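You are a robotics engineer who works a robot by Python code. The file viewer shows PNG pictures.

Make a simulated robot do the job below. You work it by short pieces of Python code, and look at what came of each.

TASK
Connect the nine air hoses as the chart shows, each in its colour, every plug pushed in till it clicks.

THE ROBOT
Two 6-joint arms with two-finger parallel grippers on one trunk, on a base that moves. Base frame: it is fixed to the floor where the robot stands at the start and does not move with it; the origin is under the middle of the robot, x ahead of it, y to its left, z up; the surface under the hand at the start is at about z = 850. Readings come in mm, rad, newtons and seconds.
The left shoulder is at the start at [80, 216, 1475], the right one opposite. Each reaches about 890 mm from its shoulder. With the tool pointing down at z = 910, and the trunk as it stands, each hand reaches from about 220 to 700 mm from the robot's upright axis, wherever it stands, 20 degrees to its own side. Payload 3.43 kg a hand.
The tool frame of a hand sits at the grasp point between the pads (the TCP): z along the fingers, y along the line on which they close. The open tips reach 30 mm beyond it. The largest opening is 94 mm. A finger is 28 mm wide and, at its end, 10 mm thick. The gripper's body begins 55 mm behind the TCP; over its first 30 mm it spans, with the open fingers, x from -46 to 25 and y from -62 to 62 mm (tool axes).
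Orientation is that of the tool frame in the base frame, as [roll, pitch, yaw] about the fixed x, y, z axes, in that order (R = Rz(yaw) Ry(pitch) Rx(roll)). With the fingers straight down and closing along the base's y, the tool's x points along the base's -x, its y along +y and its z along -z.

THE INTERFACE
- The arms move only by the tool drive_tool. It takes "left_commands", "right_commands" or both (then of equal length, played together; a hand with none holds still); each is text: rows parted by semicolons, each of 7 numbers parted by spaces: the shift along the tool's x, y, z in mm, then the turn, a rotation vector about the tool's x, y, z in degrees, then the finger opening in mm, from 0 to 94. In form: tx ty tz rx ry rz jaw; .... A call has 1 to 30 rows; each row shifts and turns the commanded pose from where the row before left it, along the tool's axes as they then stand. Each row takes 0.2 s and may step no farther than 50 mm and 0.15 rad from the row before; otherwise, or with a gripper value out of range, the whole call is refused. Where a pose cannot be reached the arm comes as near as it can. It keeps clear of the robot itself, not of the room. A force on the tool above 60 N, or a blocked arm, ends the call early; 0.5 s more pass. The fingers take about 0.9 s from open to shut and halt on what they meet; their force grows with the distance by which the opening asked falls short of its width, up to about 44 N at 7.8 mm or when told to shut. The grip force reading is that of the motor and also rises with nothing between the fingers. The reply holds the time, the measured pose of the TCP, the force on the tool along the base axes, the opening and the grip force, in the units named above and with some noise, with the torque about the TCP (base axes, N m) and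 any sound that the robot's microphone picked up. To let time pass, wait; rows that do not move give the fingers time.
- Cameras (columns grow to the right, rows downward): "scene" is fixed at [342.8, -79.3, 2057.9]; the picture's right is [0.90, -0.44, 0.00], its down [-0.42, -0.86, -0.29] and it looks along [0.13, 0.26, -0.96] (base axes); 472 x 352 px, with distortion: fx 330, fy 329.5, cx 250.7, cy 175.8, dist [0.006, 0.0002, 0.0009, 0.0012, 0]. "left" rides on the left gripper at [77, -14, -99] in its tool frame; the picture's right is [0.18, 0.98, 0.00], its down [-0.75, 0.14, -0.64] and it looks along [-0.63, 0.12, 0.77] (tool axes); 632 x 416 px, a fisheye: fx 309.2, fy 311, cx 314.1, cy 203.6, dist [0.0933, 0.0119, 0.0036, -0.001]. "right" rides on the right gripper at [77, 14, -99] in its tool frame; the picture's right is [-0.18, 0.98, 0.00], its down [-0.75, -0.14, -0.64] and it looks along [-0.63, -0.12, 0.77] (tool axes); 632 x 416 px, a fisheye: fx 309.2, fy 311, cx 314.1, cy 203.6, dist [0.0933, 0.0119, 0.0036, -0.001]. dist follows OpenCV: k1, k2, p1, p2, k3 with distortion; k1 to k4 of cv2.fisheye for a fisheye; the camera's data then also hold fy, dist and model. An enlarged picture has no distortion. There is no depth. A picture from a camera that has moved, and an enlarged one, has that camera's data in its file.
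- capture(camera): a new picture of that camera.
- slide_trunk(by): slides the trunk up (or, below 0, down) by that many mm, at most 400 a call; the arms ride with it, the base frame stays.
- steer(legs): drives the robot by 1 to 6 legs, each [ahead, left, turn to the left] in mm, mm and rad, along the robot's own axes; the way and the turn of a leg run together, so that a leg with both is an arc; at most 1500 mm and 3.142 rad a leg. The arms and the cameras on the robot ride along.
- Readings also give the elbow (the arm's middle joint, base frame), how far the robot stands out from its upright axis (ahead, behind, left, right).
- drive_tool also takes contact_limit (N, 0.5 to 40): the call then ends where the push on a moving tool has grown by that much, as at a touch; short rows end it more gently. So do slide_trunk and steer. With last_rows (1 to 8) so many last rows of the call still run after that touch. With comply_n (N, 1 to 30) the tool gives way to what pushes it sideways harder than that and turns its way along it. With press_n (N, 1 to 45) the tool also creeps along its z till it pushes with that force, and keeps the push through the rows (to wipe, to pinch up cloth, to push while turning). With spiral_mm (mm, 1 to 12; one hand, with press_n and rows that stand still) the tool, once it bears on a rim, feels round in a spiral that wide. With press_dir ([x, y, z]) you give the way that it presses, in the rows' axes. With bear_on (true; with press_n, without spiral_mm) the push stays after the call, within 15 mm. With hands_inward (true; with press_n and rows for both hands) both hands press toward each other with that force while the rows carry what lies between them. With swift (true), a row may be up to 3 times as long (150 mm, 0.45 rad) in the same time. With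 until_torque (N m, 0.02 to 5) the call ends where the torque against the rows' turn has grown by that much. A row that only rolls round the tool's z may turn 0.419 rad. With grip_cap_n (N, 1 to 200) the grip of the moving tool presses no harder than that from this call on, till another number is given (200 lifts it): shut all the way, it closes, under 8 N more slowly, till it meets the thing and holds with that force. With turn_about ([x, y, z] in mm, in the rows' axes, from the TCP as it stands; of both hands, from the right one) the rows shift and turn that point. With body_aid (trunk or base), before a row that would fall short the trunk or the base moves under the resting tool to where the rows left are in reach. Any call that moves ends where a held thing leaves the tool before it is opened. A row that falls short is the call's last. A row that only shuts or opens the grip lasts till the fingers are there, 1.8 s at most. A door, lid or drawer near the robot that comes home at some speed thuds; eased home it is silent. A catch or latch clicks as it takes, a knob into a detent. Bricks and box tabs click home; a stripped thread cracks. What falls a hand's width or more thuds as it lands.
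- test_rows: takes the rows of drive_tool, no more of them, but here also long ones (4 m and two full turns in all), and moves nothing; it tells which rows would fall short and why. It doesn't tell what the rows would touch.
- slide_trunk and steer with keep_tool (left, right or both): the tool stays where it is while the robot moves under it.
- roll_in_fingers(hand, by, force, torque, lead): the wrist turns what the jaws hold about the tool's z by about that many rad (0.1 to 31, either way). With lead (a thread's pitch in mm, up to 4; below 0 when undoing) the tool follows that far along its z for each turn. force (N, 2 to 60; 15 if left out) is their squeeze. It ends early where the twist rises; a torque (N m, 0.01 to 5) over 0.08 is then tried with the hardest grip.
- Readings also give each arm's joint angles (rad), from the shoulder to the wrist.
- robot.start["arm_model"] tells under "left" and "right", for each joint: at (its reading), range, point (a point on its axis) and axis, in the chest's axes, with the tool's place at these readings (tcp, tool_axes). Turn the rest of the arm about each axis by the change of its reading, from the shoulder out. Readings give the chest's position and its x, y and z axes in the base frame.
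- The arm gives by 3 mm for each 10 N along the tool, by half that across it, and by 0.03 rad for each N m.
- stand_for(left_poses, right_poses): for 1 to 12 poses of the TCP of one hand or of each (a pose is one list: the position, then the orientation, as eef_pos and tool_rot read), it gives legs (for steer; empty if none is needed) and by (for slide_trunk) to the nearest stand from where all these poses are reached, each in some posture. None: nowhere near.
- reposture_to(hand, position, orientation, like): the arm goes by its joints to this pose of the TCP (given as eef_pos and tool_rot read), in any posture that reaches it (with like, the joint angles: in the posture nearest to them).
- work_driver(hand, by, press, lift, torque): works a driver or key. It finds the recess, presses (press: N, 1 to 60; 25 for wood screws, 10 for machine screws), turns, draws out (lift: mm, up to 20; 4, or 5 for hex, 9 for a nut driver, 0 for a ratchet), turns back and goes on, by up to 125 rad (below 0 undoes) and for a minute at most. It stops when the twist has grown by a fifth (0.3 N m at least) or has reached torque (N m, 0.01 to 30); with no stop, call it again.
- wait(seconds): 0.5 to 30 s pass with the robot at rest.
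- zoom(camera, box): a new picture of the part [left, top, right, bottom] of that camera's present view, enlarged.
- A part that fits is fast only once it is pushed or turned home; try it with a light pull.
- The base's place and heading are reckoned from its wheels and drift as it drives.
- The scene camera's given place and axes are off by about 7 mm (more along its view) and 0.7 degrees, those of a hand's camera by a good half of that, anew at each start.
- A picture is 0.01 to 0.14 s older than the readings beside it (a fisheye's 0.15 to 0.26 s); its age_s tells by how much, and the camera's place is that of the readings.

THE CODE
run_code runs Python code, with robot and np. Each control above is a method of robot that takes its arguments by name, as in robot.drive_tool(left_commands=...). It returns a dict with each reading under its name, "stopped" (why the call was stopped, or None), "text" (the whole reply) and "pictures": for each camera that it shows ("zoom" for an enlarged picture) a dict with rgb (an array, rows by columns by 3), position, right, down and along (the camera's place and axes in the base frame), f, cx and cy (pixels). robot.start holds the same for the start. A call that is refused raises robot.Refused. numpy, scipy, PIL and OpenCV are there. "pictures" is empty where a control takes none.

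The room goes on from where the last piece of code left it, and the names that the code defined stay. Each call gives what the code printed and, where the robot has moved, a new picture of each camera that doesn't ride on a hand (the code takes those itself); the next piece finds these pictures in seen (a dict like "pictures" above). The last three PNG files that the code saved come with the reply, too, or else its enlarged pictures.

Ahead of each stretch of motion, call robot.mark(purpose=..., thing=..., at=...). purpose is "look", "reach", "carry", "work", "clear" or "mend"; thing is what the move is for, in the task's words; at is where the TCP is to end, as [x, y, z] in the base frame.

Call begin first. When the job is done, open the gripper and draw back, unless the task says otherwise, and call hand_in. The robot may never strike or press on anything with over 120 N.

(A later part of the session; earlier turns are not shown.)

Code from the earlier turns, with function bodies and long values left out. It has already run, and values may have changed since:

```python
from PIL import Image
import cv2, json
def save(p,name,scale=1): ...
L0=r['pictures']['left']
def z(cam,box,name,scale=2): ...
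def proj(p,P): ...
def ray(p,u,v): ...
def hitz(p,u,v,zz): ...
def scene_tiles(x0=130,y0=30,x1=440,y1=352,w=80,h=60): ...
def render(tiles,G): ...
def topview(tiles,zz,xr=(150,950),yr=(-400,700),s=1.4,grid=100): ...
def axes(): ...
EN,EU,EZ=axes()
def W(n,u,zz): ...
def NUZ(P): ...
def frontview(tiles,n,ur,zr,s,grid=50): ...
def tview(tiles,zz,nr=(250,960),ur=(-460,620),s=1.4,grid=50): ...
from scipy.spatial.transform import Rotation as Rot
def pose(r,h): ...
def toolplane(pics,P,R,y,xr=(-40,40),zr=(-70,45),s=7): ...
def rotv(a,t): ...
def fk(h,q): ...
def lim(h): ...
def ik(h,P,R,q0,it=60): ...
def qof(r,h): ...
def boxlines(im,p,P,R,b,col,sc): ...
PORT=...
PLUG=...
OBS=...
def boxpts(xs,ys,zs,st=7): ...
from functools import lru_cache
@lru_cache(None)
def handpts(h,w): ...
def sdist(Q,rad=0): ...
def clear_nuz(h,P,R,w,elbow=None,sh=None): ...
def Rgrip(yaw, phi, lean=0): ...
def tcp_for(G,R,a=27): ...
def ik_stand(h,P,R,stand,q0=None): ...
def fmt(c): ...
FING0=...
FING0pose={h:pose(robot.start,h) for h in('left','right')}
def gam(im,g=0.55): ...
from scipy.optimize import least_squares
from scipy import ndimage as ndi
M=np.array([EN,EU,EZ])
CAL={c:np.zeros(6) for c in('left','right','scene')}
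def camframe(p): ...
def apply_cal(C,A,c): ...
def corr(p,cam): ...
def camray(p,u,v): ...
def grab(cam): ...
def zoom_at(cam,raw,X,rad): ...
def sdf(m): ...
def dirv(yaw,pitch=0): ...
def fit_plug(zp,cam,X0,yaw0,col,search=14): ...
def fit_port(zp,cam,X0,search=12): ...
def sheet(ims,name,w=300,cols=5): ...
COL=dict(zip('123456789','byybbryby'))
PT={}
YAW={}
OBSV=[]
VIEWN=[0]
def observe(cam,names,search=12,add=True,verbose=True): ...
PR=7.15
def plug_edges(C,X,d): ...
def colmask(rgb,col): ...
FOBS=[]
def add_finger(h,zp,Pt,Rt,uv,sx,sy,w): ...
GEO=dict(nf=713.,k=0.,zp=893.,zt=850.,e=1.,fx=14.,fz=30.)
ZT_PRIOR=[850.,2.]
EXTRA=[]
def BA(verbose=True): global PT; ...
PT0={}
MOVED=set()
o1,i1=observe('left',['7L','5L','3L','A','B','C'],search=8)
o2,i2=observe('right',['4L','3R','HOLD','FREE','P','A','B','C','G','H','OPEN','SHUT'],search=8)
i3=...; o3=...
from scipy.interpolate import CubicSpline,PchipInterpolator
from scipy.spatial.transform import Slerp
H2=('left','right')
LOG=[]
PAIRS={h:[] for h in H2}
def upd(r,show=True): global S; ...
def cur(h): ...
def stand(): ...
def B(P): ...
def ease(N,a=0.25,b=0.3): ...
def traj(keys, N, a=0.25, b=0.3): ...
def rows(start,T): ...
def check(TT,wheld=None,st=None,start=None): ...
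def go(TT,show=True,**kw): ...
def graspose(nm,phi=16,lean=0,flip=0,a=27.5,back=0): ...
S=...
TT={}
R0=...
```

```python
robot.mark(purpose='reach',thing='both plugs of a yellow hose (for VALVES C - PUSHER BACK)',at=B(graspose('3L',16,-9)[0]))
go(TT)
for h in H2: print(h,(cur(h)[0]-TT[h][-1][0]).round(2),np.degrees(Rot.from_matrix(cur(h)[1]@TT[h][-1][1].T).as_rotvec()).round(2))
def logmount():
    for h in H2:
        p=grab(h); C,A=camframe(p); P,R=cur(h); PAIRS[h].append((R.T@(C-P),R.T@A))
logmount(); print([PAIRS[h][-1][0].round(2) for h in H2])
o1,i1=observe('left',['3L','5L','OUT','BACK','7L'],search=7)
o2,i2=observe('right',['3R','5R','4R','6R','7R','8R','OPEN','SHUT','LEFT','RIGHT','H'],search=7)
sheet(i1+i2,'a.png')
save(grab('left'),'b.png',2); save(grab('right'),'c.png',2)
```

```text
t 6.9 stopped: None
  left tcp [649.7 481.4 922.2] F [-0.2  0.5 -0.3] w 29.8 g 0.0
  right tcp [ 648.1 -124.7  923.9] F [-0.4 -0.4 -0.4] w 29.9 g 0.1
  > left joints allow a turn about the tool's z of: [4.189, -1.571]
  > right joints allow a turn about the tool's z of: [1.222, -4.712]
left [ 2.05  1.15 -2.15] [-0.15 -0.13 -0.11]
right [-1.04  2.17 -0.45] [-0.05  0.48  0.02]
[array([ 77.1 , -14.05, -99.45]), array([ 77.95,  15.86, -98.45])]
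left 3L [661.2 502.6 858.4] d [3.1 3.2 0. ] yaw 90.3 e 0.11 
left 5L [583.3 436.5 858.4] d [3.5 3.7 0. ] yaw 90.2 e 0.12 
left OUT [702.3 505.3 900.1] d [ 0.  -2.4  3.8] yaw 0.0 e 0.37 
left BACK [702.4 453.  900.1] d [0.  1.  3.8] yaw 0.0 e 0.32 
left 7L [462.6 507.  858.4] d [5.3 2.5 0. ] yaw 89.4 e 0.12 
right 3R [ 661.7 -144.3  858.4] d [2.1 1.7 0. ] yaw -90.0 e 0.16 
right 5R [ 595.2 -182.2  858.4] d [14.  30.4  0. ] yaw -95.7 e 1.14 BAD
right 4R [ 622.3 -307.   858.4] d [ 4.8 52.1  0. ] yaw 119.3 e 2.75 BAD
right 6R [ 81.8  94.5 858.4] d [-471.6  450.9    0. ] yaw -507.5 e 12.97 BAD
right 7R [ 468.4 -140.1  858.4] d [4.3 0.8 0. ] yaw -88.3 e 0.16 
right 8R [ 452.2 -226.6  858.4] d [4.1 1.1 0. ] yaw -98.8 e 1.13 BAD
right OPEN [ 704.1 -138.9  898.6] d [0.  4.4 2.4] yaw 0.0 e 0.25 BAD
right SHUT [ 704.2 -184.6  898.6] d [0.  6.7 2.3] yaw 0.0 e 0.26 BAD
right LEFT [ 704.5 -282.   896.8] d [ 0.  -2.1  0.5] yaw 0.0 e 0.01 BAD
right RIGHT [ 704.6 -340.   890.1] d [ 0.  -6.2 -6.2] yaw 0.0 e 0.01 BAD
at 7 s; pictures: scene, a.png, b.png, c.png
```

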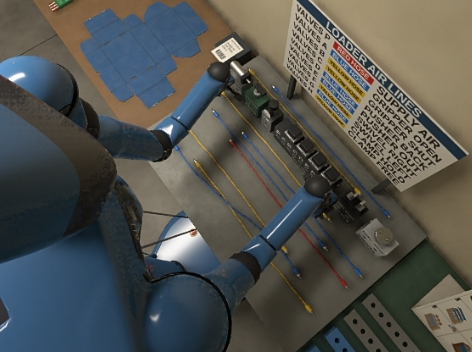

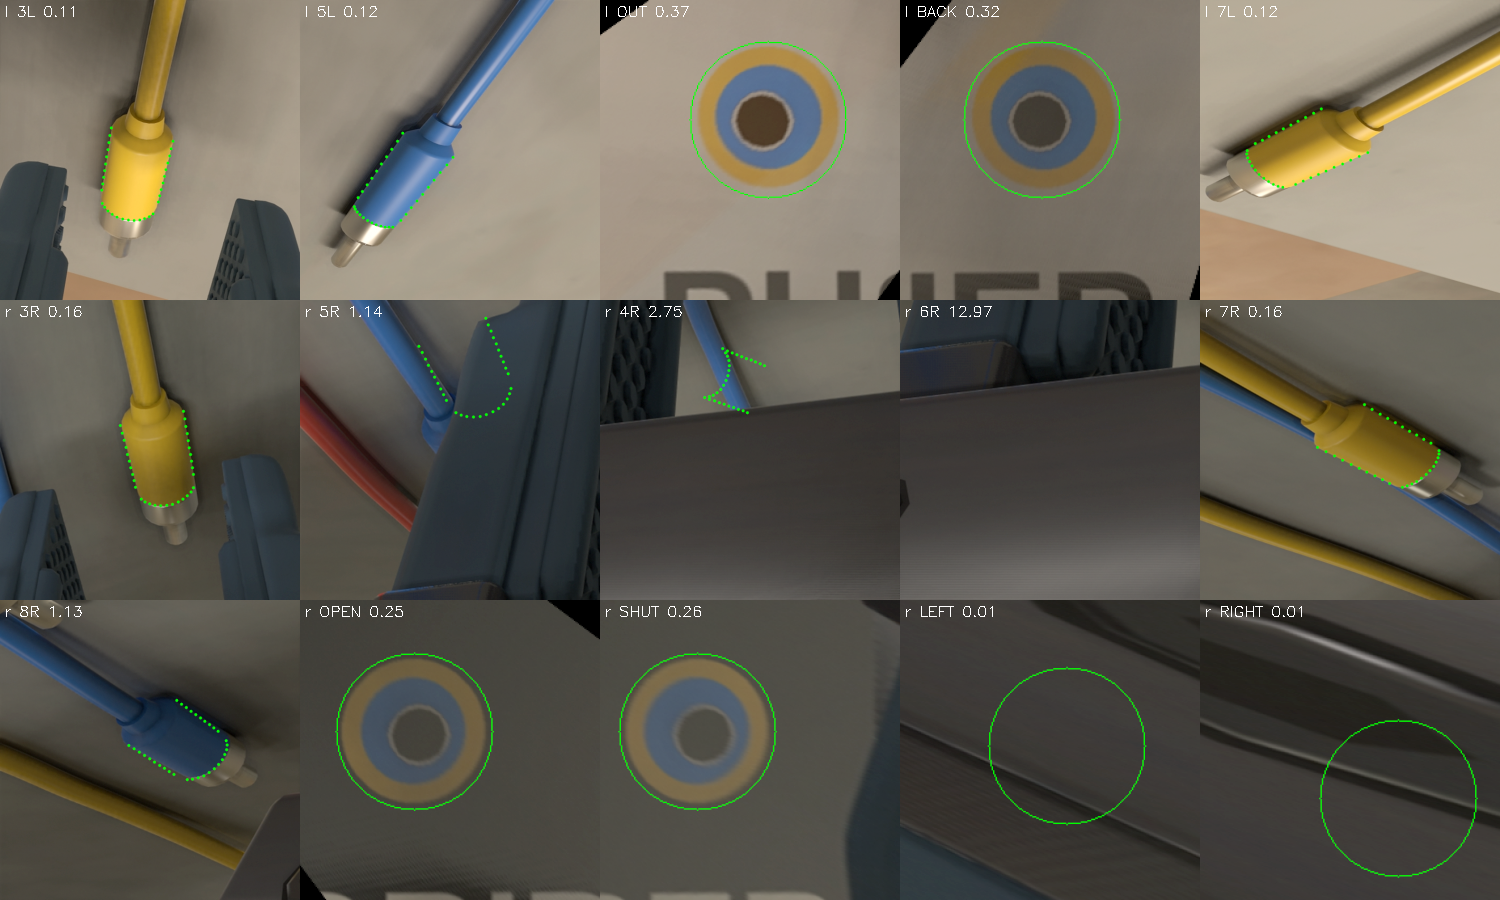

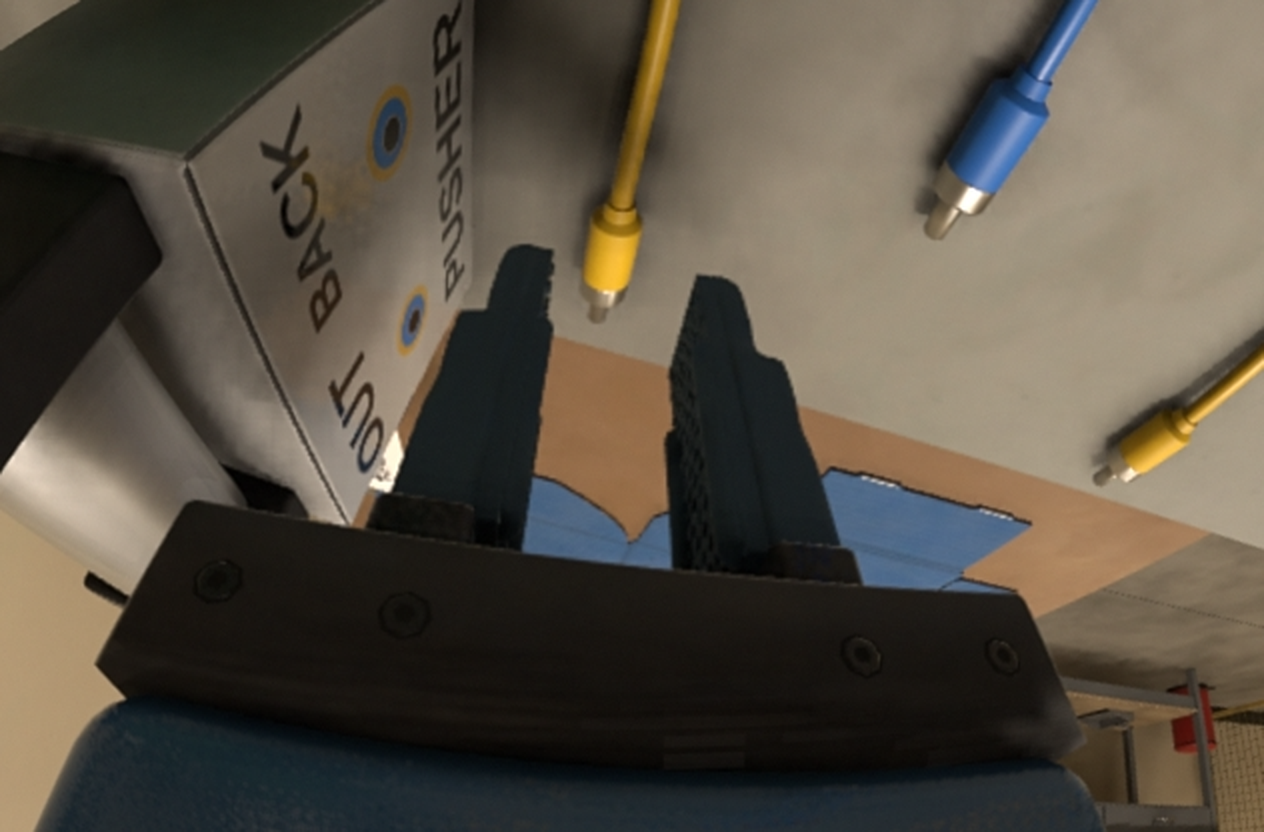

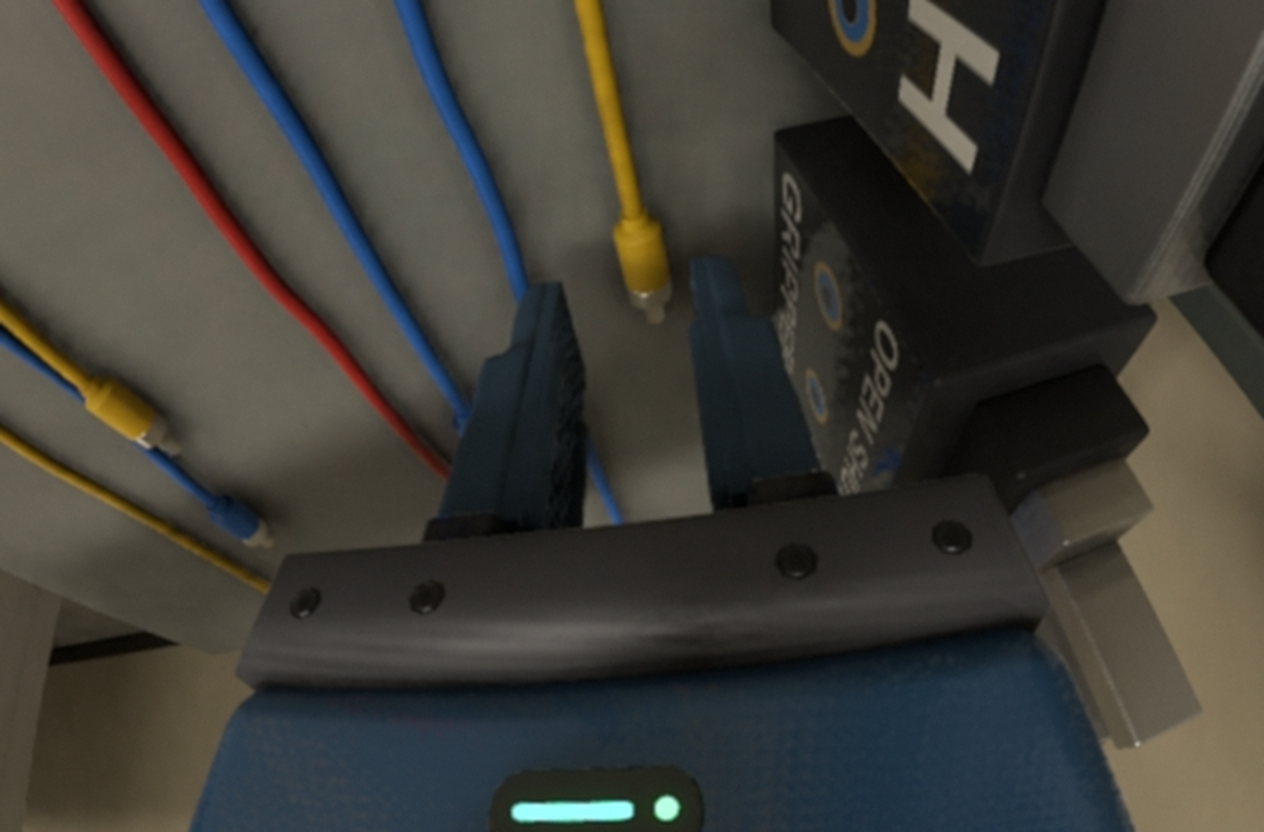

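```python
def fit_port(zp,cam,X0,search=12):
    q=corr(zp,cam); s=8; h=search+13; g=np.arange(-h*s,h*s+1)/s
    G=np.stack(np.broadcast_arrays(X0[0],X0[1]-g[None,:],X0[2]-g[:,None]),-1); uv=proj(q,G).astype(np.float32)
    im=cv2.remap(zp['rgb'],uv[...,0],uv[...,1],cv2.INTER_LINEAR); f=im.astype(np.float32)
    ch=(f[...,2]-f[...,0])/(f[...,2]+f[...,0]+30)
    t=np.arange(-10*s,10*s+1)/s; r=np.hypot(t[None],t[:,None])
    Tm=(np.clip((7.3-r)*2,-1,1)*(r>4.9)*(r<9.5)).astype(np.float32); Tm=np.where(Tm>0,Tm/Tm[Tm>0].sum(),-Tm/Tm[Tm<0].sum()).astype(np.float32)
    c=cv2.matchTemplate(ch,Tm,cv2.TM_CCORR); i,j=np.unravel_index(c.argmax(),c.shape); ci,cj=i+10.*s,j+10.*s
    d=cv2.GaussianBlur(f[...,2]-f[...,0],(0,0),1.5); an=np.linspace(0,2*np.pi,72,endpoint=False); rr=np.arange(5.6,9.0,0.04)*s
    for it in range(2):
        pr=ndi.map_coordinates(d,[ci+np.sin(an)[:,None]*rr,cj+np.cos(an)[:,None]*rr],order=1); gr=ndi.gaussian_filter1d(pr,4,axis=1,order=1)
        k=gr.argmin(1); wgt=-gr.min(1); good=(wgt>0.45*np.percentile(wgt,80))&(k>0)&(k<len(rr)-1)
        if good.sum()<15: return np.array(X0),0,im,0
        pi,pj=(ci+np.sin(an)*rr[k])[good],(cj+np.cos(an)*rr[k])[good]
        sol=least_squares(lambda x:np.hypot(pi-x[0],pj-x[1])-x[2],[ci,cj,7.3*s],loss='cauchy',f_scale=0.8); ci,cj,rad=sol.x
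    frac=(np.abs(sol.fun)<0.25*s).sum()/72
    X=np.array([X0[0],X0[1]-(cj/s-h),X0[2]-(ci/s-h)])
    cv2.circle(im,(int(round(cj)),int(round(ci))),int(round(rad)),(0,255,0),1)
    return X,frac,im,rad/s
def observe(cam,names,search=7,add=True,verbose=True,sig=1.):
    raw=grab(cam); VIEWN[0]+=1; out=[]; ims=[]; VSIG[VIEWN[0]]=sig
    for nm in names:
        isplug=nm[0].isdigit(); zp=zoom_at(cam,raw,PT[nm],(24 if isplug else 13)+search); rad=0
        if zp is None: continue
        if isplug: X,yw,e,im=fit_plug(zp,cam,PT[nm],YAW[nm],COL[nm[0]],search); ok=e<(0.45 if cam=='scene' else 0.3) and np.linalg.norm(X-PT[nm])<2*search
        else: X,e,im,rad=fit_port(zp,cam,PT[nm],search); yw=0; ok=e>0.5
        q=corr(zp,cam); C,A=camframe(zp); d=np.array([q['right'],q['down'],q['along']])@(X-q['position'])
        o=dict(cam=cam,view=VIEWN[0],name=nm,C=C,A=A,d=d/np.linalg.norm(d),X=X,yaw=yw,e=e,ang=rad/np.linalg.norm(d) if cam!='scene' and e>0.8 else 0)
        if verbose: print(cam,nm,X.round(1),'d',(X-PT[nm]).round(1),('yaw %.1f'%np.degrees(yw)) if isplug else 'r %.2f'%rad,'e',round(e,2),'' if ok else 'BAD')
        ims.append((f"{cam[0]} {nm} {e:.2f}",im))
        if ok:
            out.append(o)
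            if add: OBSV.append(o)
    return out,ims
VSIG={o['view']:3. for o in OBSV}
vs=sorted({o['view'] for o in OBSV}); print(vs)
OBSV[:]=[o for o in OBSV if o['view'] not in vs[-2:]]
GEO['rb']=7.3
def BA(verbose=True):
    names=sorted({o['name'] for o in OBSV}); plugs=[n for n in names if n[0].isdigit()]; ports=[n for n in names if not n[0].isdigit()]
    views=sorted({o['view'] for o in OBSV if o['cam']!='scene'}); cams=['left','right','scene']; gk=list(GEO)
    x0=np.r_[np.concatenate([CAL[c] for c in cams]),[GEO[k] for k in gk],np.concatenate([PT0.get(n,PT.get(n))[:2] for n in plugs]),[PT[n][1] for n in ports],np.zeros(6*len(views))]
    i1=18+len(gk); i2=i1+2*len(plugs); i3=i2+len(ports)
    ci=np.array([cams.index(o['cam']) for o in OBSV]); vi=np.array([views.index(o['view']) if o['cam']!='scene' else -1 for o in OBSV]); ni=np.array([(plugs+ports).index(o['name']) for o in OBSV])
    Cs=np.array([o['C'] for o in OBSV]); As=np.array([o['A'] for o in OBSV]); ds=np.array([o['d'] for o in OBSV]); isp=ni<len(plugs); ang=np.array([o.get('ang',0) for o in OBSV]); vsg=np.array([VSIG[v] for v in views])[:,None]
    def unpack(x):
        g=dict(zip(gk,x[18:i1])); pl=x[i1:i2].reshape(-1,2); pu=x[i2:i3]
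        P=np.vstack([np.c_[pl,np.full(len(pl),g['zt']+PR)],np.c_[g['nf']+g['k']*(pu-80)/1000,pu,np.full(len(pu),g['zp'])]])
        return x[:18].reshape(3,6),g,P,np.vstack([x[i3:].reshape(-1,6),np.zeros(6)])
    def res(x,raw=False):
        c,g,P,V=unpack(x); cc=c[ci]+V[vi]
        C=Cs+np.einsum('nij,nj->ni',As,cc[:,:3]); A=As@Rot.from_rotvec(cc[:,3:]).as_matrix(); D=np.einsum('nij,nj->ni',A,ds)
        v=P[ni]-C; dist=np.linalg.norm(v,axis=1); e=v-(v*D).sum(1)[:,None]*D
        if raw: return e
        sg=np.where(ci==2,np.where(isp,0.5,0.25),np.where(isp,0.15+dist/1000,0.06+dist/1500))
        out=[(e/sg[:,None]).ravel(),((ang*dist-g['rb'])/0.06)[ang>0]]
        for f in FOBS:
            Cm,Am=MOUNT[f['cam']]; C,A=apply_cal(Cm,Am,c[cams.index(f['cam'])]); X=np.array([f['sx']*g['fx'],f['sy']*(f['w']/2+g['e']),g['fz']]); D=A@f['d']; v=X-C; out.append((v-(v@D)*D)/0.35)
        out+=[c[0]/([3,3,5]+[.005]*3),c[1]/([3,3,5]+[.005]*3),c[2]/([12]*3+[.015]*3),(V[:-1]/([.5]*3+[.0012]*3)/vsg).ravel(),[(g['zt']-ZT_PRIOR[0])/ZT_PRIOR[1],(g['e']-1)/1.5,(g['fx']-14)/.4,(g['fz']-30)/.5,(g['rb']-7.3)/.4]]
        for fn in EXTRA: out.append(np.atleast_1d(fn(g,dict(zip(plugs+ports,P)))))
        return np.concatenate(out)
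    s=least_squares(res,x0,loss='soft_l1',f_scale=2,x_scale='jac')
    c,g,P,V=unpack(s.x)
    for i,k in enumerate(cams): CAL[k]=c[i]
    GEO.update(g)
    for n,p in zip(plugs+ports,P):
        PT0[n]=p
        if n not in MOVED: PT[n]=p
    for n in PORT:
        if n not in ports: PT[n]=np.array([g['nf']+g['k']*(PT[n][1]-80)/1000,PT[n][1],g['zp']])
    sd=np.sqrt(np.diag(np.linalg.pinv(s.jac.T@s.jac)))
    if verbose:
        for i,k in enumerate(cams): print(k,c[i,:3].round(2),np.degrees(c[i,3:]).round(2),'sd',sd[6*i:6*i+3].round(2))
        print({k:f"{g[k]:.2f}+-{sd[18+i]:.2f}" for i,k in enumerate(gk)})
        e=np.linalg.norm(res(s.x,True),axis=1); print('res mean',e.mean().round(2),[(OBSV[i]['cam'],OBSV[i]['name'],float(e[i].round(2))) for i in np.argsort(-e)[:4]])
        print('view offs',[(v,V[i,:3].round(1).tolist(),np.degrees(V[i,3:]).round(2).tolist()) for i,v in enumerate(views)][-6:])
for h,f in(('left',FOBS[0]),('right',FOBS[-1])): PAIRS[h].append((f['C'],f['A']))
def mount():
    out={}
    for h in H2:
        s=-1 if h=='left' else 1
        C=np.vstack([[p[0] for p in PAIRS[h]]+[[77.3,s*14.2,-99]]*3]).mean(0); A=Rot.from_matrix(np.array([p[1] for p in PAIRS[h]])).mean().as_matrix(); out[h]=(C,A)
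    return out
MOUNT=mount(); print(MOUNT)
o1,i1=observe('left',['3L','5L','OUT','BACK','7L'],search=7)
o2,i2=observe('right',['3R','7R','OPEN','SHUT'],search=7)
BA()
F1={h:robot.zoom(camera=h,box=[240,105,390,215])['pictures']['zoom'] for h in H2}
Image.fromarray(np.hstack([gam(F1[h]['rgb']) for h in H2])).save('a.png')
print(PT['3L'],PT['3R'])
```

```text
[4, 5, 6, 7, 8]
{'left': (array([ 77.56459302, -14.13663777, -98.97283474]), array([[ 1.83475965e-01, -7.53565232e-01, -6.31249564e-01],
       [ 9.83024196e-01,  1.40637417e-01,  1.17832708e-01],
       [-1.73238013e-05, -6.42153065e-01,  7.66576442e-01]])), 'right': (array([ 77.5348029 ,  14.53910355, -99.06401138]), array([[-1.83576802e-01, -7.53992227e-01, -6.30710139e-01],
       [ 9.83005147e-01, -1.41240627e-01, -1.17268777e-01],
       [-6.62149289e-04, -6.41519140e-01,  7.67106743e-01]]))}
left 3L [661.2 502.6 858.4] d [3.1 3.2 0. ] yaw 90.3 e 0.11 
left 5L [583.3 436.4 858.4] d [3.5 3.6 0. ] yaw 89.9 e 0.13 
left OUT [702.3 505.4 900.5] d [ 0.  -2.4  4.2] r 6.66 e 1.0 
left BACK [702.4 452.8 900.4] d [0.  0.8 4.1] r 6.65 e 1.0 
left 7L [462.6 507.1 858.4] d [5.3 2.5 0. ] yaw 90.3 e 0.11 
right 3R [ 661.7 -144.3  858.4] d [2.1 1.7 0. ] yaw -89.9 e 0.15 
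right 7R [ 468.4 -140.1  858.4] d [4.3 0.8 0. ] yaw -88.1 e 0.12 
right OPEN [ 704.1 -138.7  898.7] d [0.  4.7 2.4] r 6.69 e 1.0 
right SHUT [ 704.2 -184.5  898.7] d [0.  6.8 2.4] r 6.71 e 1.0 
left [ 2.33 -1.47  8.31] [-0.07  0.09 -0.02] sd [0.49 0.62 0.95]
right [-1.72 -0.38 -5.36] [-0.08 -0.06 -0.35] sd [0.51 0.72 1.02]
scene [-5.28  5.28 -1.4 ] [ 0.05 -0.02 -0.02] sd [7.62 6.8  3.94]
{'nf': '705.94+-0.55', 'k': '-1.36+-1.26', 'zp': '894.62+-1.10', 'zt': '849.16+-1.11', 'e': '0.63+-0.32', 'fx': '13.81+-0.16', 'fz': '29.85+-0.49', 'rb': '7.05+-0.05'}
res mean 0.06 [('left', '3L', 0.29), ('left', '7L', 0.22), ('scene', '5L', 0.19), ('scene', '3R', 0.18)]
view offs [(4, [2.3, 0.7, 0.5], [-0.01, 0.05, -0.06]), (5, [1.7, 0.3, 2.1], [-0.05, 0.03, 0.02]), (9, [0.3, 0.0, -0.3], [-0.01, 0.02, 0.02]), (10, [0.0, 0.1, 0.1], [-0.01, 0.01, 0.02])]
[661.04920269 503.10202223 856.31391463] [ 661.58724788 -146.52368135  856.31391463]
at 7 s; pictures: a.png
```

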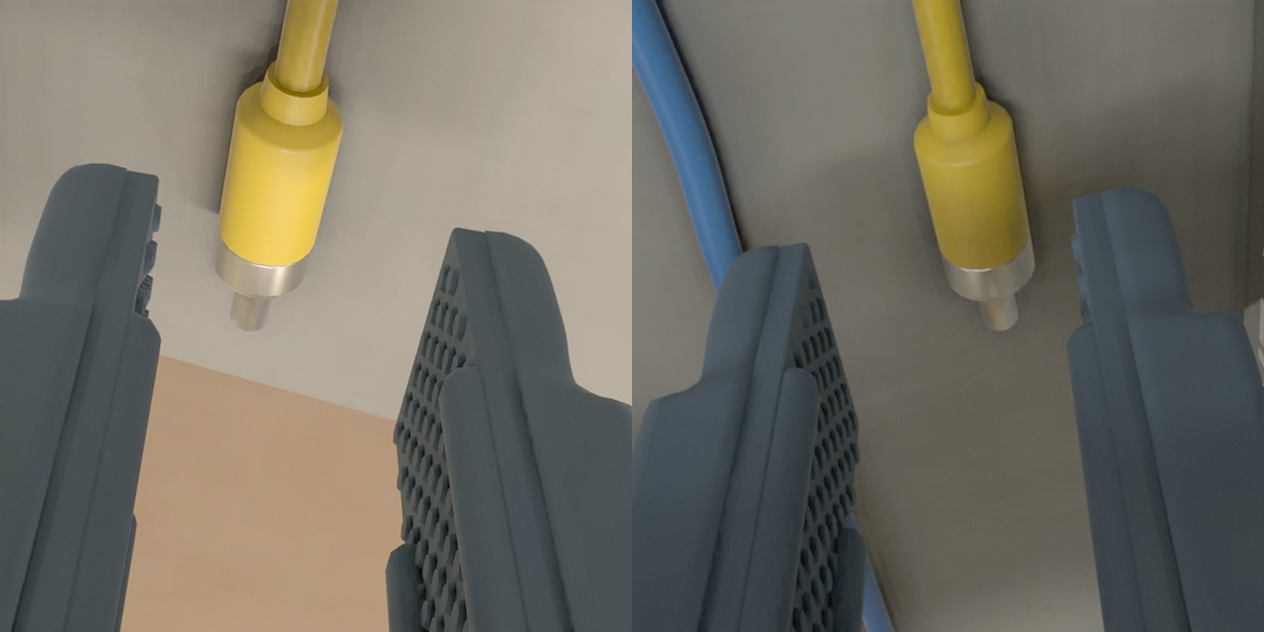

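```python
def addf(h,zp,uv,sx,sy,w): FOBS.append(dict(cam=h,d=camray(zp,*uv),sx=sx,sy=sy,w=w))
addf('left',F1['left'],(158,175),1,-1,29.9); addf('left',F1['left'],(455,227),1,1,29.9); addf('left',F1['left'],(393,440),-1,1,29.9)
addf('right',F1['right'],(175,243),1,-1,29.9); addf('right',F1['right'],(228,440),-1,-1,29.9); addf('right',F1['right'],(441,198),1,1,29.9)
BA()
def toolcam(p,h):
    C,A=apply_cal(*MOUNT[h],CAL[h]); q=dict(p); q.update(position=C,right=A[:,0],down=A[:,1],along=A[:,2]); return q
for h,pp,uvs in(('left',L0,[(94,250.5),(512,298.5),(48,332),(542,371)]),('right',R0 if isinstance(R0,dict) else grab('right'),[(142,277.5),(495,238),(118,338),(526,303)])):
    q=toolcam(pp,h)
    for uv in uvs:
        o,d=ray(q,*uv); print(h,(o+d*(25-o[0])/d[0]).round(1))
out=[]
for h in H2:
    P,R=cur(h); raw=grab('scene'); p=zoom_at('scene',raw,P-80*R[:,2],110); q=corr(p,'scene'); sc=2
    im=cv2.resize(gam(p['rgb'],0.6),None,fx=sc,fy=sc,interpolation=cv2.INTER_CUBIC)
    boxlines(im,q,P,R,((-25,25),(-51,51),(-80,-58)),(0,255,0),sc)
    boxlines(im,q,P,R,((-46,-25),(-20,20),(-130,-78)),(255,255,0),sc)
    out.append(im)
Image.fromarray(np.hstack(out)).save('a.png')
```

```text
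left [ 2.34 -1.63  7.9 ] [-0.08  0.11 -0.04] sd [0.45 0.61 0.75]
right [-1.75 -0.55 -5.76] [-0.05 -0.06 -0.32] sd [0.47 0.7  0.82]
scene [-5.14  4.99  0.35] [ 0.05 -0.02 -0.03] sd [7.6  6.76 3.66]
{'nf': '705.86+-0.54', 'k': '-1.40+-1.25', 'zp': '894.88+-0.96', 'zt': '849.35+-0.97', 'e': '0.84+-0.18', 'fx': '14.10+-0.14', 'fz': '29.88+-0.48', 'rb': '7.04+-0.05'}
res mean 0.06 [('left', '3L', 0.3), ('left', '7L', 0.23), ('scene', '5L', 0.21), ('left', '7L', 0.17)]
view offs [(4, [1.8, 0.8, 0.9], [-0.01, 0.06, -0.06]), (5, [1.8, 0.5, 2.7], [-0.08, 0.03, -0.02]), (9, [0.3, 0.1, -0.2], [-0.01, 0.02, 0.02]), (10, [0.0, 0.2, 0.1], [-0.01, 0.01, 0.01])]
left [ 25.  -46.5 -56.5]
left [ 25.   46.2 -56.7]
left [ 25.  -46.5 -74.7]
left [ 25.   45.8 -74.9]
right [ 25.  -46.2 -55.8]
right [ 25.   47.1 -56.2]
right [ 25.  -45.6 -74.5]
right [ 25.   46.6 -74.4]
at 7 s; pictures: a.png
```

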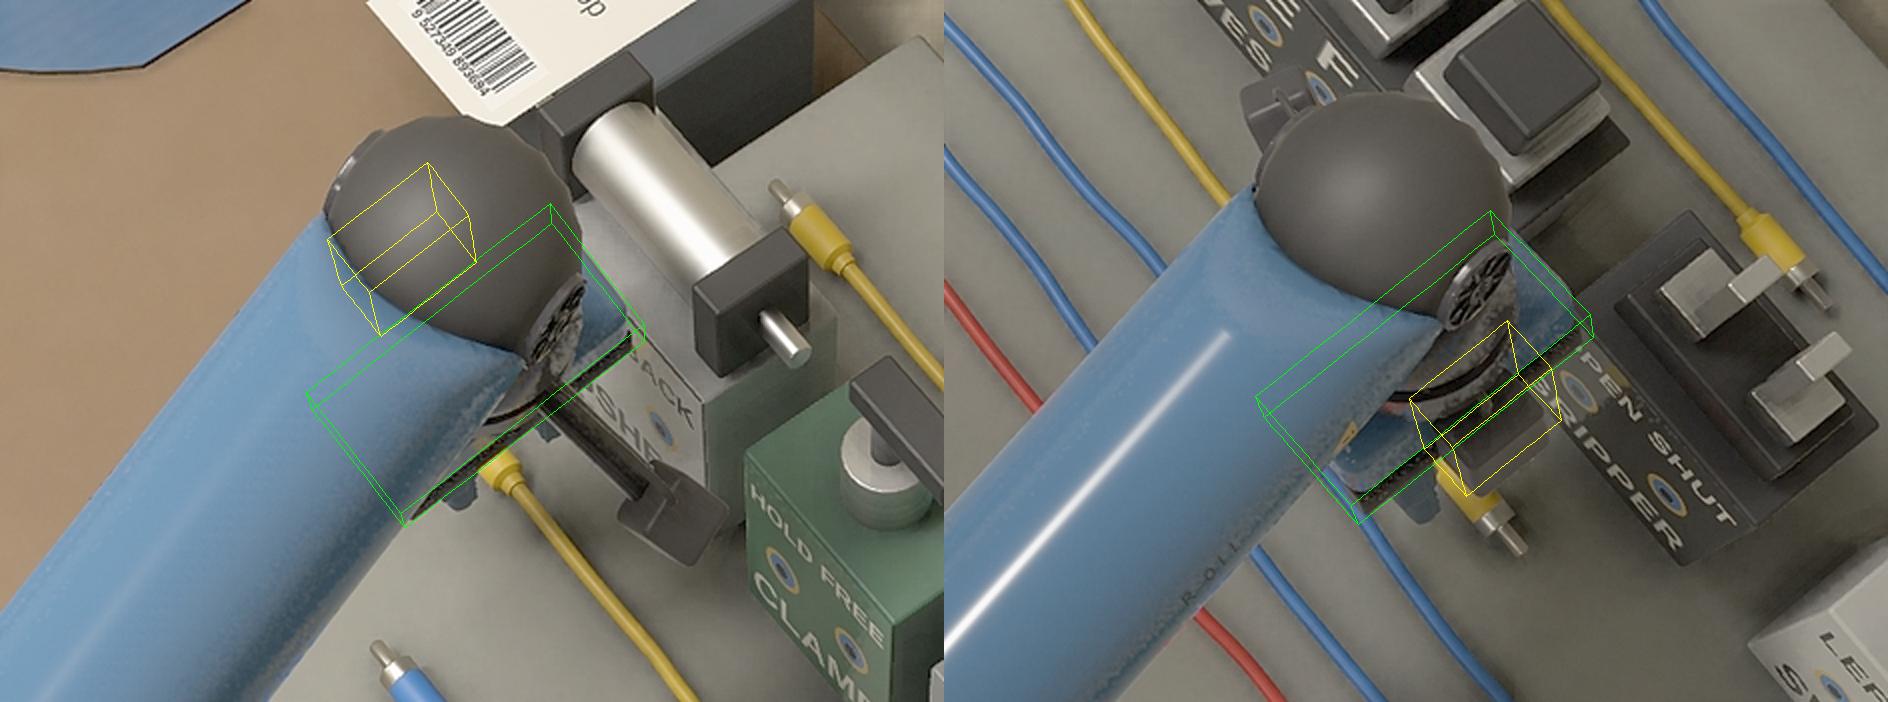

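```python
@lru_cache(None)
def handpts(h,w):
    s=-1 if h=='left' else 1
    f=[boxpts((-14,14),(w/2,w/2+7),(0,30)),boxpts((-14,14),(-w/2-7,-w/2),(0,30)),boxpts((-14,14),(w/2,w/2+11),(0,26)),boxpts((-14,14),(-w/2-11,-w/2),(0,26))]
    b=[boxpts((-14,14),(w/2,w/2+15),(-58,0)),boxpts((-14,14),(-w/2-15,-w/2),(-58,0)),boxpts((-25,25),(-47,47),(-125,-56)),boxpts((-46,-25),(-20,20),(-130,-75)),boxpts((68,104),(s*14-15,s*14+17),(-125,-90)),boxpts((25,80),(s*10-8,s*10+8),(-128,-112))]
    return np.vstack(f),np.vstack(b)
OB=np.array(list(OBS.values()),float)+np.array([-7.1,0,0.])[None,:,None]
def raw_cur(h):
    P,R=pose(S,h); return M@P,M@R
def cam_cur(h):
    C,A=camframe(grab(h)); Cm,Am=MOUNT[h]; R=A@Am.T; return C-R@Cm,R
def fk_cur(h):
    p,r,_,_=fk(h,qof(S,h)); A=np.array(S['chest axes']).T; return M@(A@p+np.array(S['chest position'])),M@A@r
for h in H2: print(h,raw_cur(h)[0].round(2),cam_cur(h)[0].round(2),fk_cur(h)[0].round(2))
CUR={}
def refresh():
    for h in H2:
        (P1,R1),(P2,R2)=raw_cur(h),cam_cur(h); CUR[h]=(0.3*P1+0.7*P2,Rot.from_matrix([R1,R2]).mean([.3,.7]).as_matrix())
def cur(h): return CUR[h]
def upd(r,show=True):
    global S
    S=r; LOG.append({k:v for k,v in r.items() if k!='pictures'}); refresh(); logmount_()
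    if show:
        print('t',r['clock'],'stopped:',r['stopped'])
        for h in H2:
            P,R=cur(h); print(' ',h,'tcp',P.round(1),'F',(M@np.array(r[h+'_ft_force'])).round(1),'w',r[h+'_gripper_width'],'g',r[h+'_grip_force'],'raw-cam',(raw_cur(h)[0]-P).round(1),'fk',(fk_cur(h)[0]-P).round(1))
        known=('clock','left_','right_','trunk travel','robot x','stands out','chest ','left joints','right joints')
        for ln in r['text'].split('\n'):
            if not ln.startswith(known) or 'mean' in ln: print('  >',ln)
    return r
def logmount_():
    for h in H2:
        C,A=camframe(grab(h)); P,R=raw_cur(h); PAIRS[h].append((R.T@(C-P),R.T@A))
def go(TT,show=True,**kw):
    r=upd(robot.drive_tool(**{h+'_commands':rows(cur(h),T) for h,T in TT.items()},**kw),show)
    if show:
        for h in TT: print('   err',h,(cur(h)[0]-TT[h][-1][0]).round(1),np.degrees(Rot.from_matrix(cur(h)[1]@TT[h][-1][1].T).as_rotvec()).round(2))
    return r
refresh()
def lowest(h,P,R,w): return (handpts(h,int(round(w)))[0]@R.T+P)[:,2].min()
def graspose(nm,phi=13,lean=0,flip=0,w=24,gap=0.3,fwd=0.5):
    R=Rgrip(np.degrees(YAW[nm])+flip,phi,lean); X=PT[nm].copy(); X[2]=ZT+PR; X=X+fwd*dirv(YAW[nm]); P=tcp_for(X,R,28)
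    dz=ZT+gap-lowest('left',P,R,w); return P-R[:,2]*dz/(-R[2,2]),R
ZT=849.6
TT={}
for h,nm,le in(('left','3L',-6),('right','3R',6)):
    P,R=graspose(nm,13,le,gap=-0.6); P0_,R0_=cur(h)
    TT[h]=traj([(0,P0_,R0_,30),(0.6,P-17*R[:,2],R,24),(1,P,R,24)],9,0.1,0.45); print(P,(PT[nm]-P)@R)
assert check(TT)
go(TT,contact_limit=2.5)
```

```text
left [649.73 481.42 922.2 ] [649.44 481.58 922.55] [649.   482.12 924.94]
right [ 648.13 -124.72  923.9 ] [ 649.56 -124.57  923.52] [ 649.51 -123.09  925.75]
[658.25005074 497.10356459 883.1890742 ] [5.43463879e-01 2.62952540e-02 2.74152900e+01]
[ 658.83676209 -140.36831042  883.1890742 ] [ 5.43463879e-01 -2.62952540e-02  2.74152900e+01]
left clear 22pusher 6pusher 39cyl ikerr 0.0 margins [1.52 1.39 1.14 2.65 0.6  1.71] step 6 0.017 zmin 849.0
right clear 21grip 6grip 46griptop ikerr 0.0 margins [1.71 1.35 1.12 2.57 0.46 1.27] step 7 0.016 zmin 849.0
hands apart 351
t 9.6 stopped: stopped in row 9 (left hand): the force on the tool changed by as much as was asked; the commanded pose now lies on the row's line, as far along as the tool got
  left tcp [659.  497.2 883.9] F [-0.6  0.3  1. ] w 24.2 g 0.1 raw-cam [-0.1 -0.3 -0.5] fk [-1.   1.2  2.2]
  right tcp [ 658.8 -139.2  886.1] F [-0.7 -0.7 -0.1] w 23.9 g 0.1 raw-cam [ 2.4  0.7 -0.2] fk [0.3 0.5 0.8]
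  > stopped in row 9 (left hand): the force on the tool changed by as much as was asked; the commanded pose now lies on the row's line, as far along as the tool got
   err left [0.8 0.1 0.7] [ 0.08  0.5  -0.15]
   err right [0.  1.2 2.9] [-0.22 -0.01 -0.02]
at 10 s; pictures: scene
```

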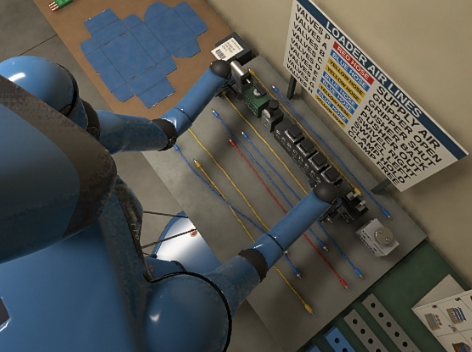

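```python
def locate(h,names,add=True,setcur=True,search=5,verbose=True):
    ob,ims=observe(h,names,search=search,add=add,verbose=verbose)
    if not ob: return ob,ims
    def res(v):
        out=[]
        for o in ob:
            C,A=apply_cal(o['C'],o['A'],CAL[h]+v); D=A@o['d']; d=PT[o['name']]-C; dist=np.linalg.norm(d)
            out+=list((d-(d@D)*D)/(0.3+dist/1000))
            if o['ang']>0: out.append((o['ang']*dist-GEO['rb'])/0.06)
        return np.r_[out,v/([.8]*3+[.0012]*3)]
    v=least_squares(res,np.zeros(6),loss='soft_l1').x
    C,A=apply_cal(ob[0]['C'],ob[0]['A'],v); Cm,Am=MOUNT[h]; R=A@Am.T; P=C-R@Cm
    if verbose: print(h,'vision',P.round(1),'minus readings',(P-cur(h)[0]).round(1))
    if setcur: CUR[h]=(P,R)
    return ob,ims
o1,i1=locate('left',['3L','5L','OUT','BACK','7L'])
o2,i2=locate('right',['3R','7R','OPEN','SHUT'])
sheet(i1+i2,'a.png')
F2={h:robot.zoom(camera=h,box=[240,105,390,215])['pictures']['zoom'] for h in H2}
Image.fromarray(np.hstack([gam(F2[h]['rgb']) for h in H2])).save('b.png')
for h,nm in(('left','3L'),('right','3R')):
    P,R=cur(h); print(h,lowest(h,P,R,24),(PT[nm]-P)@R)
```

```text
left 3L [662.1 503.3 856.5] d [1.1 0.5 0. ] yaw 90.0 e 0.1 
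left 5L [582.9 435.8 856.5] d [0.9 0.4 0. ] yaw 90.0 e 0.08 
left OUT [705.3 508.8 896.3] d [ 0.  -2.1  1.4] r 6.96 e 1.0 
left BACK [705.3 453.9 896.3] d [ 0.  -1.   1.4] r 6.90 e 1.0 
left 7L [460.  507.8 856.5] d [1.9 0.2 0. ] yaw 87.5 e 0.67 BAD
left vision [658.1 497.2 884. ] minus readings [-0.9 -0.   0.1]
right 3R [ 660.7 -146.1  856.5] d [-0.9 -0.1  0. ] yaw -89.7 e 0.13 
right 7R [ 462.4 -141.2  856.5] d [-2.8 -0.4  0. ] yaw -88.6 e 0.07 
right OPEN [ 706.2 -144.8  893.8] d [ 0.  -1.3 -1.1] r 7.17 e 1.0 
right SHUT [ 706.2 -193.8  893.9] d [ 0.  -2.2 -1. ] r 7.19 e 0.49 BAD
right vision [ 658.6 -140.   885.7] minus readings [-0.2 -0.8 -0.4]
left 849.9695120576904 [ 0.87624542 -0.24459284 28.21985196]
right 851.5035024523089 [ 0.85714482 -0.09296903 29.98305965]
at 10 s; pictures: a.png, b.png
```

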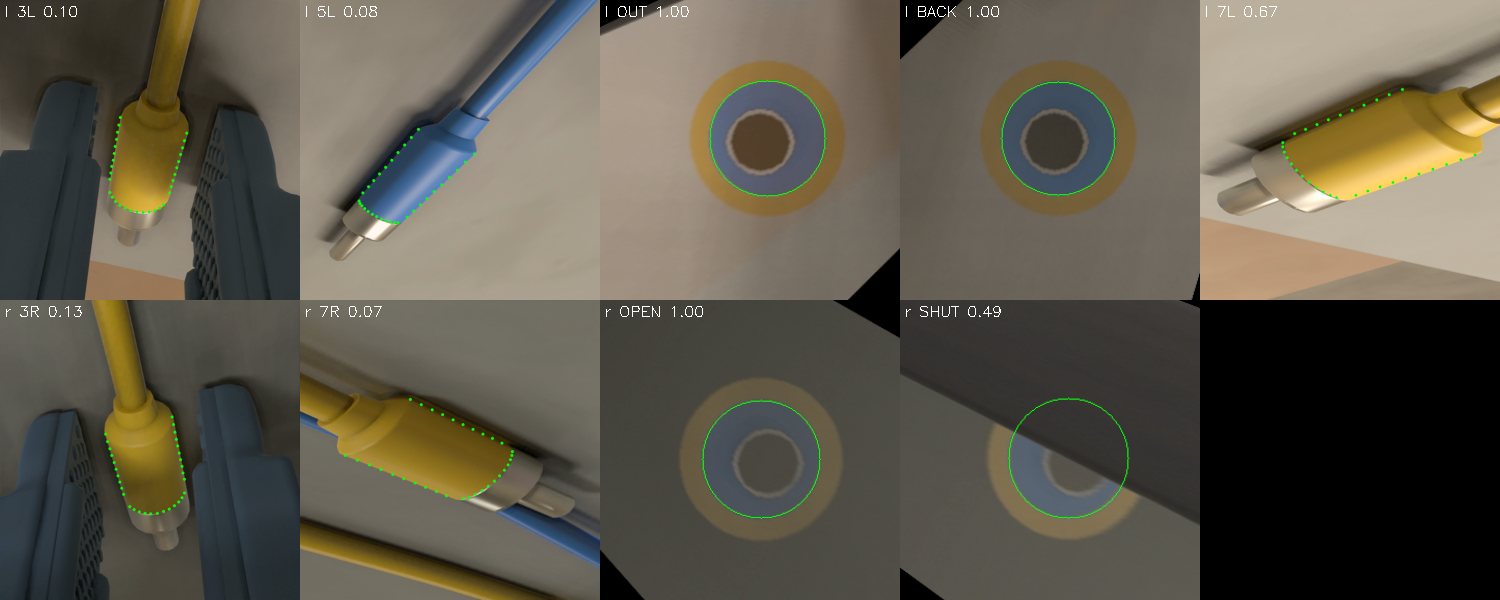

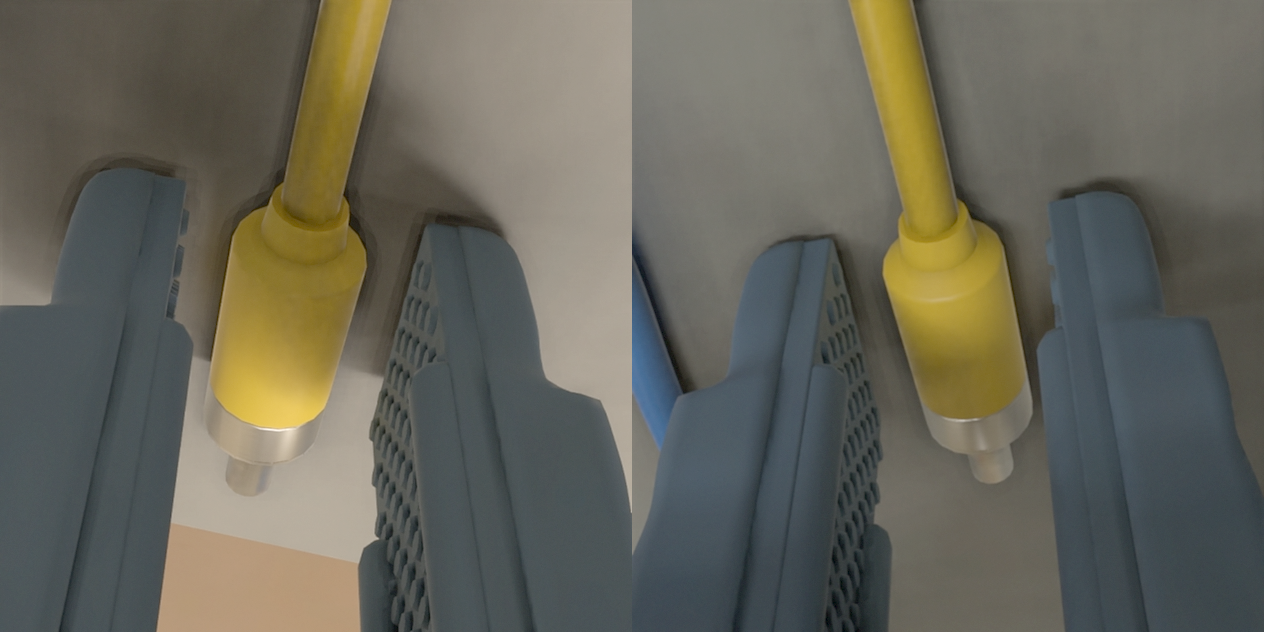

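```python
ZT=850.; ZT_PRIOR[:]=[850.,0.3]
robot.mark(purpose='reach',thing='grip both plugs of the yellow hose',at=B(cur('left')[0]))
r=upd(robot.drive_tool(left_commands='0 0 0 0 0 0 16; 0 0 0 0 0 0 0',right_commands='0 0 1.5 0 0 0 16; 0 0 0 0 0 0 0'))
MOUNT=mount(); BA()
F3={h:robot.zoom(camera=h,box=[260,115,370,205])['pictures']['zoom'] for h in H2}
Image.fromarray(np.hstack([gam(F3[h]['rgb']) for h in H2])).save('b.png')
```

```text
t 11.6 stopped: None
  left tcp [658.1 496.9 884. ] F [-0.2 -0.3  1.1] w 12.7 g 44.0 raw-cam [-0.5 -0.7 -0.3] fk [-0.7  1.   2.3]
  right tcp [ 658.4 -140.8  884.6] F [0.2 0.1 1.3] w 12.9 g 44.4 raw-cam [ 0.6 -0.3 -1. ] fk [0.1 1.4 1.1]
left [ 2.53 -1.61  7.63] [-0.05  0.12  0.  ] sd [0.41 0.54 0.52]
right [-1.26 -0.69 -5.98] [-0.   -0.02 -0.29] sd [0.45 0.65 0.59]
scene [-4.08  3.69  2.04] [ 0.01 -0.06 -0.01] sd [7.27 6.48 2.85]
{'nf': '706.00+-0.38', 'k': '-1.41+-0.97', 'zp': '895.19+-0.49', 'zt': '849.92+-0.29', 'e': '0.86+-0.16', 'fx': '14.10+-0.14', 'fz': '29.69+-0.46', 'rb': '7.04+-0.04'}
res mean 0.07 [('left', '3L', 0.31), ('right', '7R', 0.28), ('left', '7L', 0.26), ('right', '3R', 0.22)]
view offs [(4, [1.2, 1.4, 1.4], [-0.05, 0.06, -0.08]), (5, [1.6, 1.0, 3.1], [-0.11, -0.0, -0.05]), (9, [-0.1, 0.1, -0.2], [-0.02, -0.01, 0.02]), (10, [-0.3, 0.2, -0.1], [-0.02, -0.02, -0.01]), (11, [0.5, 0.1, -0.0], [0.0, 0.03, 0.0]), (12, [0.3, -0.0, 0.2], [0.01, 0.03, 0.03])]
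at 12 s; pictures: scene, b.png
```

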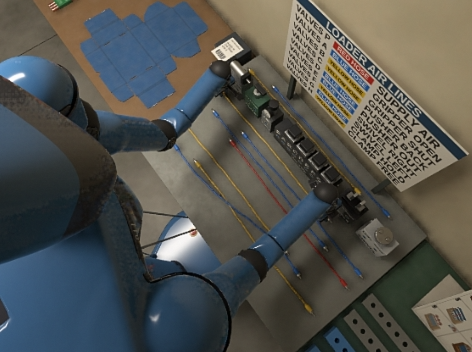

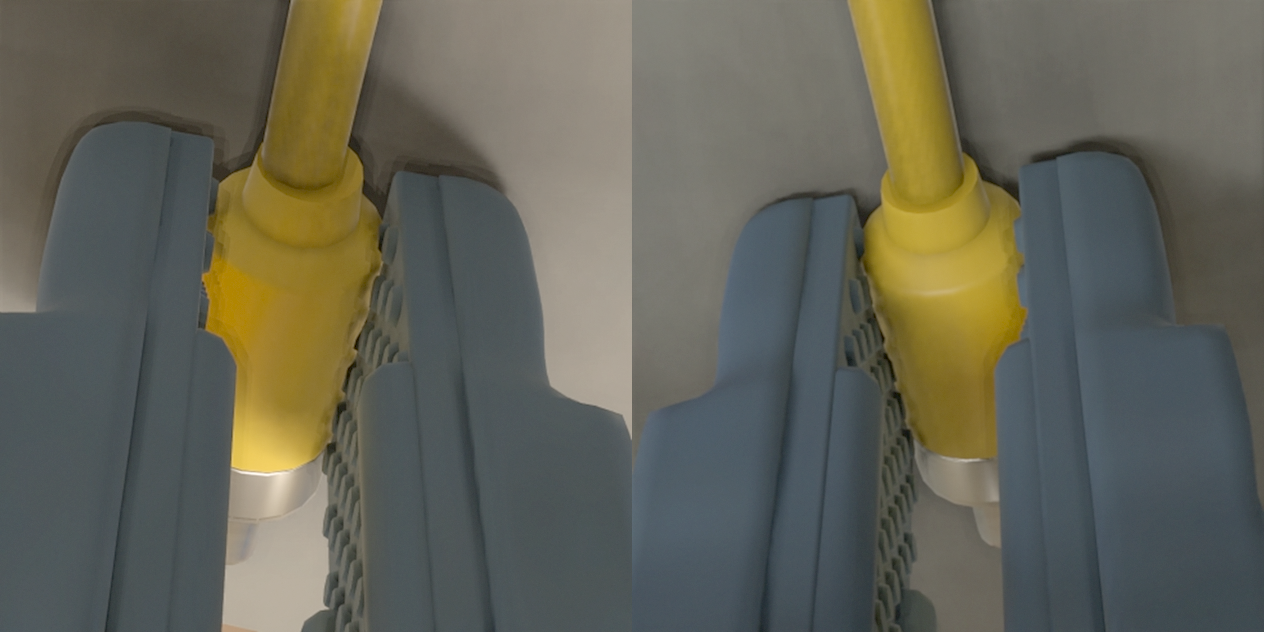

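```python
HELD={}; REF={}
def inhand_pic(h): return robot.zoom(camera=h,box=[260,115,370,205])['pictures']['zoom']
def set_held(h,nm,X=None,d=None):
    P,R=cur(h)
    if X is None: X=(PT[nm]-P)@R; d=dirv(YAW[nm])@R
    X=np.array([X[0],0,X[2]]); d=np.array([d[0],0,d[2]]); d/=np.linalg.norm(d)
    HELD[h]=dict(name=nm,X=X,d=d); MOVED.add(nm); print(h,'holds',nm,X.round(2),'phi',round(np.degrees(np.arctan2(d[2],-d[0])),1))
def portpose(h,port,gap,roll=0):
    # gap: from the collar's front to the face
    X,d=HELD[h]['X'],HELD[h]['d']; R=Rgrip(np.degrees(-GEO['k']/1000),np.degrees(np.arctan2(d[2],-d[0])),roll)
    return PT[port]-np.array([gap+18,0,0])-R@X,R
def fit_inhand(h,zp,col,X0,d0,draw=True):
    q=toolcam(zp,h); C=q['position']; rgb=zp['rgb']; m=colmask(rgb,col); return q,m
for h,nm in(('left','3L'),('right','3R')): set_held(h,nm); REF[h]=F3[h]
def overlay(h,zp,port=None):
    q=toolcam(zp,h); X,d=HELD[h]['X'],HELD[h]['d']; im=gam(zp['rgb']).copy(); e1=np.array([0,1.,0]); e2=np.cross(d,e1); a=np.linspace(0,2*np.pi,40)[:,None]
    for s,r in((-18,4.2),(-11.5,7),(11,7),(18,7),(30.5,3)):
        for uv in proj(q,X+s*d+r*(np.cos(a)*e1+np.sin(a)*e2)): cv2.circle(im,(int(uv[0]),int(uv[1])),1,(0,255,0),-1)
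    if port:
        P,R=cur(h)
        for r in(3.6,7.04):
            for uv in proj(q,(PT[port]+r*np.c_[0*a,np.cos(a),np.sin(a)]-P)@R): cv2.circle(im,(int(uv[0]),int(uv[1])),1,(255,0,255),-1)
    return im
Image.fromarray(np.hstack([overlay(h,F3[h]) for h in H2])).save('a.png')
def slerp(R0,R1,t): return Slerp([0,1],Rot.from_matrix([R0,R1]))(t).as_matrix()
def carry_plan(goal,N=24,lift=140,nback=560,inw=(0.12,0.85),w=0):
    TT={}
    for h,(P1,R1) in goal.items():
        P0,R0=cur(h); u=lambda f:P0[1]+f*(P1[1]-P0[1])
        k1=np.array([P0[0]+0.4*(nback-P0[0]),u(inw[0]),P0[2]+0.7*lift]); k2=np.array([nback,u(inw[1]),P0[2]+lift]); k3=np.array([P1[0]-22,P1[1],P1[2]+10])
        TT[h]=traj([(0,P0,R0,w),(0.12,None,R0,None),(0.25,k1,None,None),(0.58,k2,None,None),(0.8,None,R1,None),(0.9,k3,None,None),(1,P1,R1,w)],N,0.15,0.25)
    return TT
def span(TT):
    E={h:np.array([P+R@(HELD[h]['X']-18*HELD[h]['d']) for P,R,w in TT[h]]) for h in H2}; return np.linalg.norm(E['left']-E['right'],axis=1).round(0)
TT=carry_plan({'left':portpose('left','BACK',24),'right':portpose('right','C',24)},N=24,lift=130,nback=570)
print(check(TT),span(TT))
```

```text
left holds 3L [ 0.88  0.   27.63] phi 13.2
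right holds 3R [ 1.93  0.   28.01] phi 13.2
left clear 27pusher 7pusher 42cyl ikerr 0.0 margins [1.43 1.18 0.6  2.68 0.26 1.73] step 21 0.113 zmin 855.5
right clear 26valves 8grip 51griptop ikerr 0.0 margins [1.26 1.24 0.7  2.62 0.17 1.31] step 36 0.113 zmin 856.1
hands apart 206
True [612. 610. 607. 600. 592. 582. 569. 544. 510. 471. 434. 404. 385. 377.
 370. 364. 361. 358. 355. 354. 354. 354. 354. 354.]
at 12 s; pictures: a.png
```

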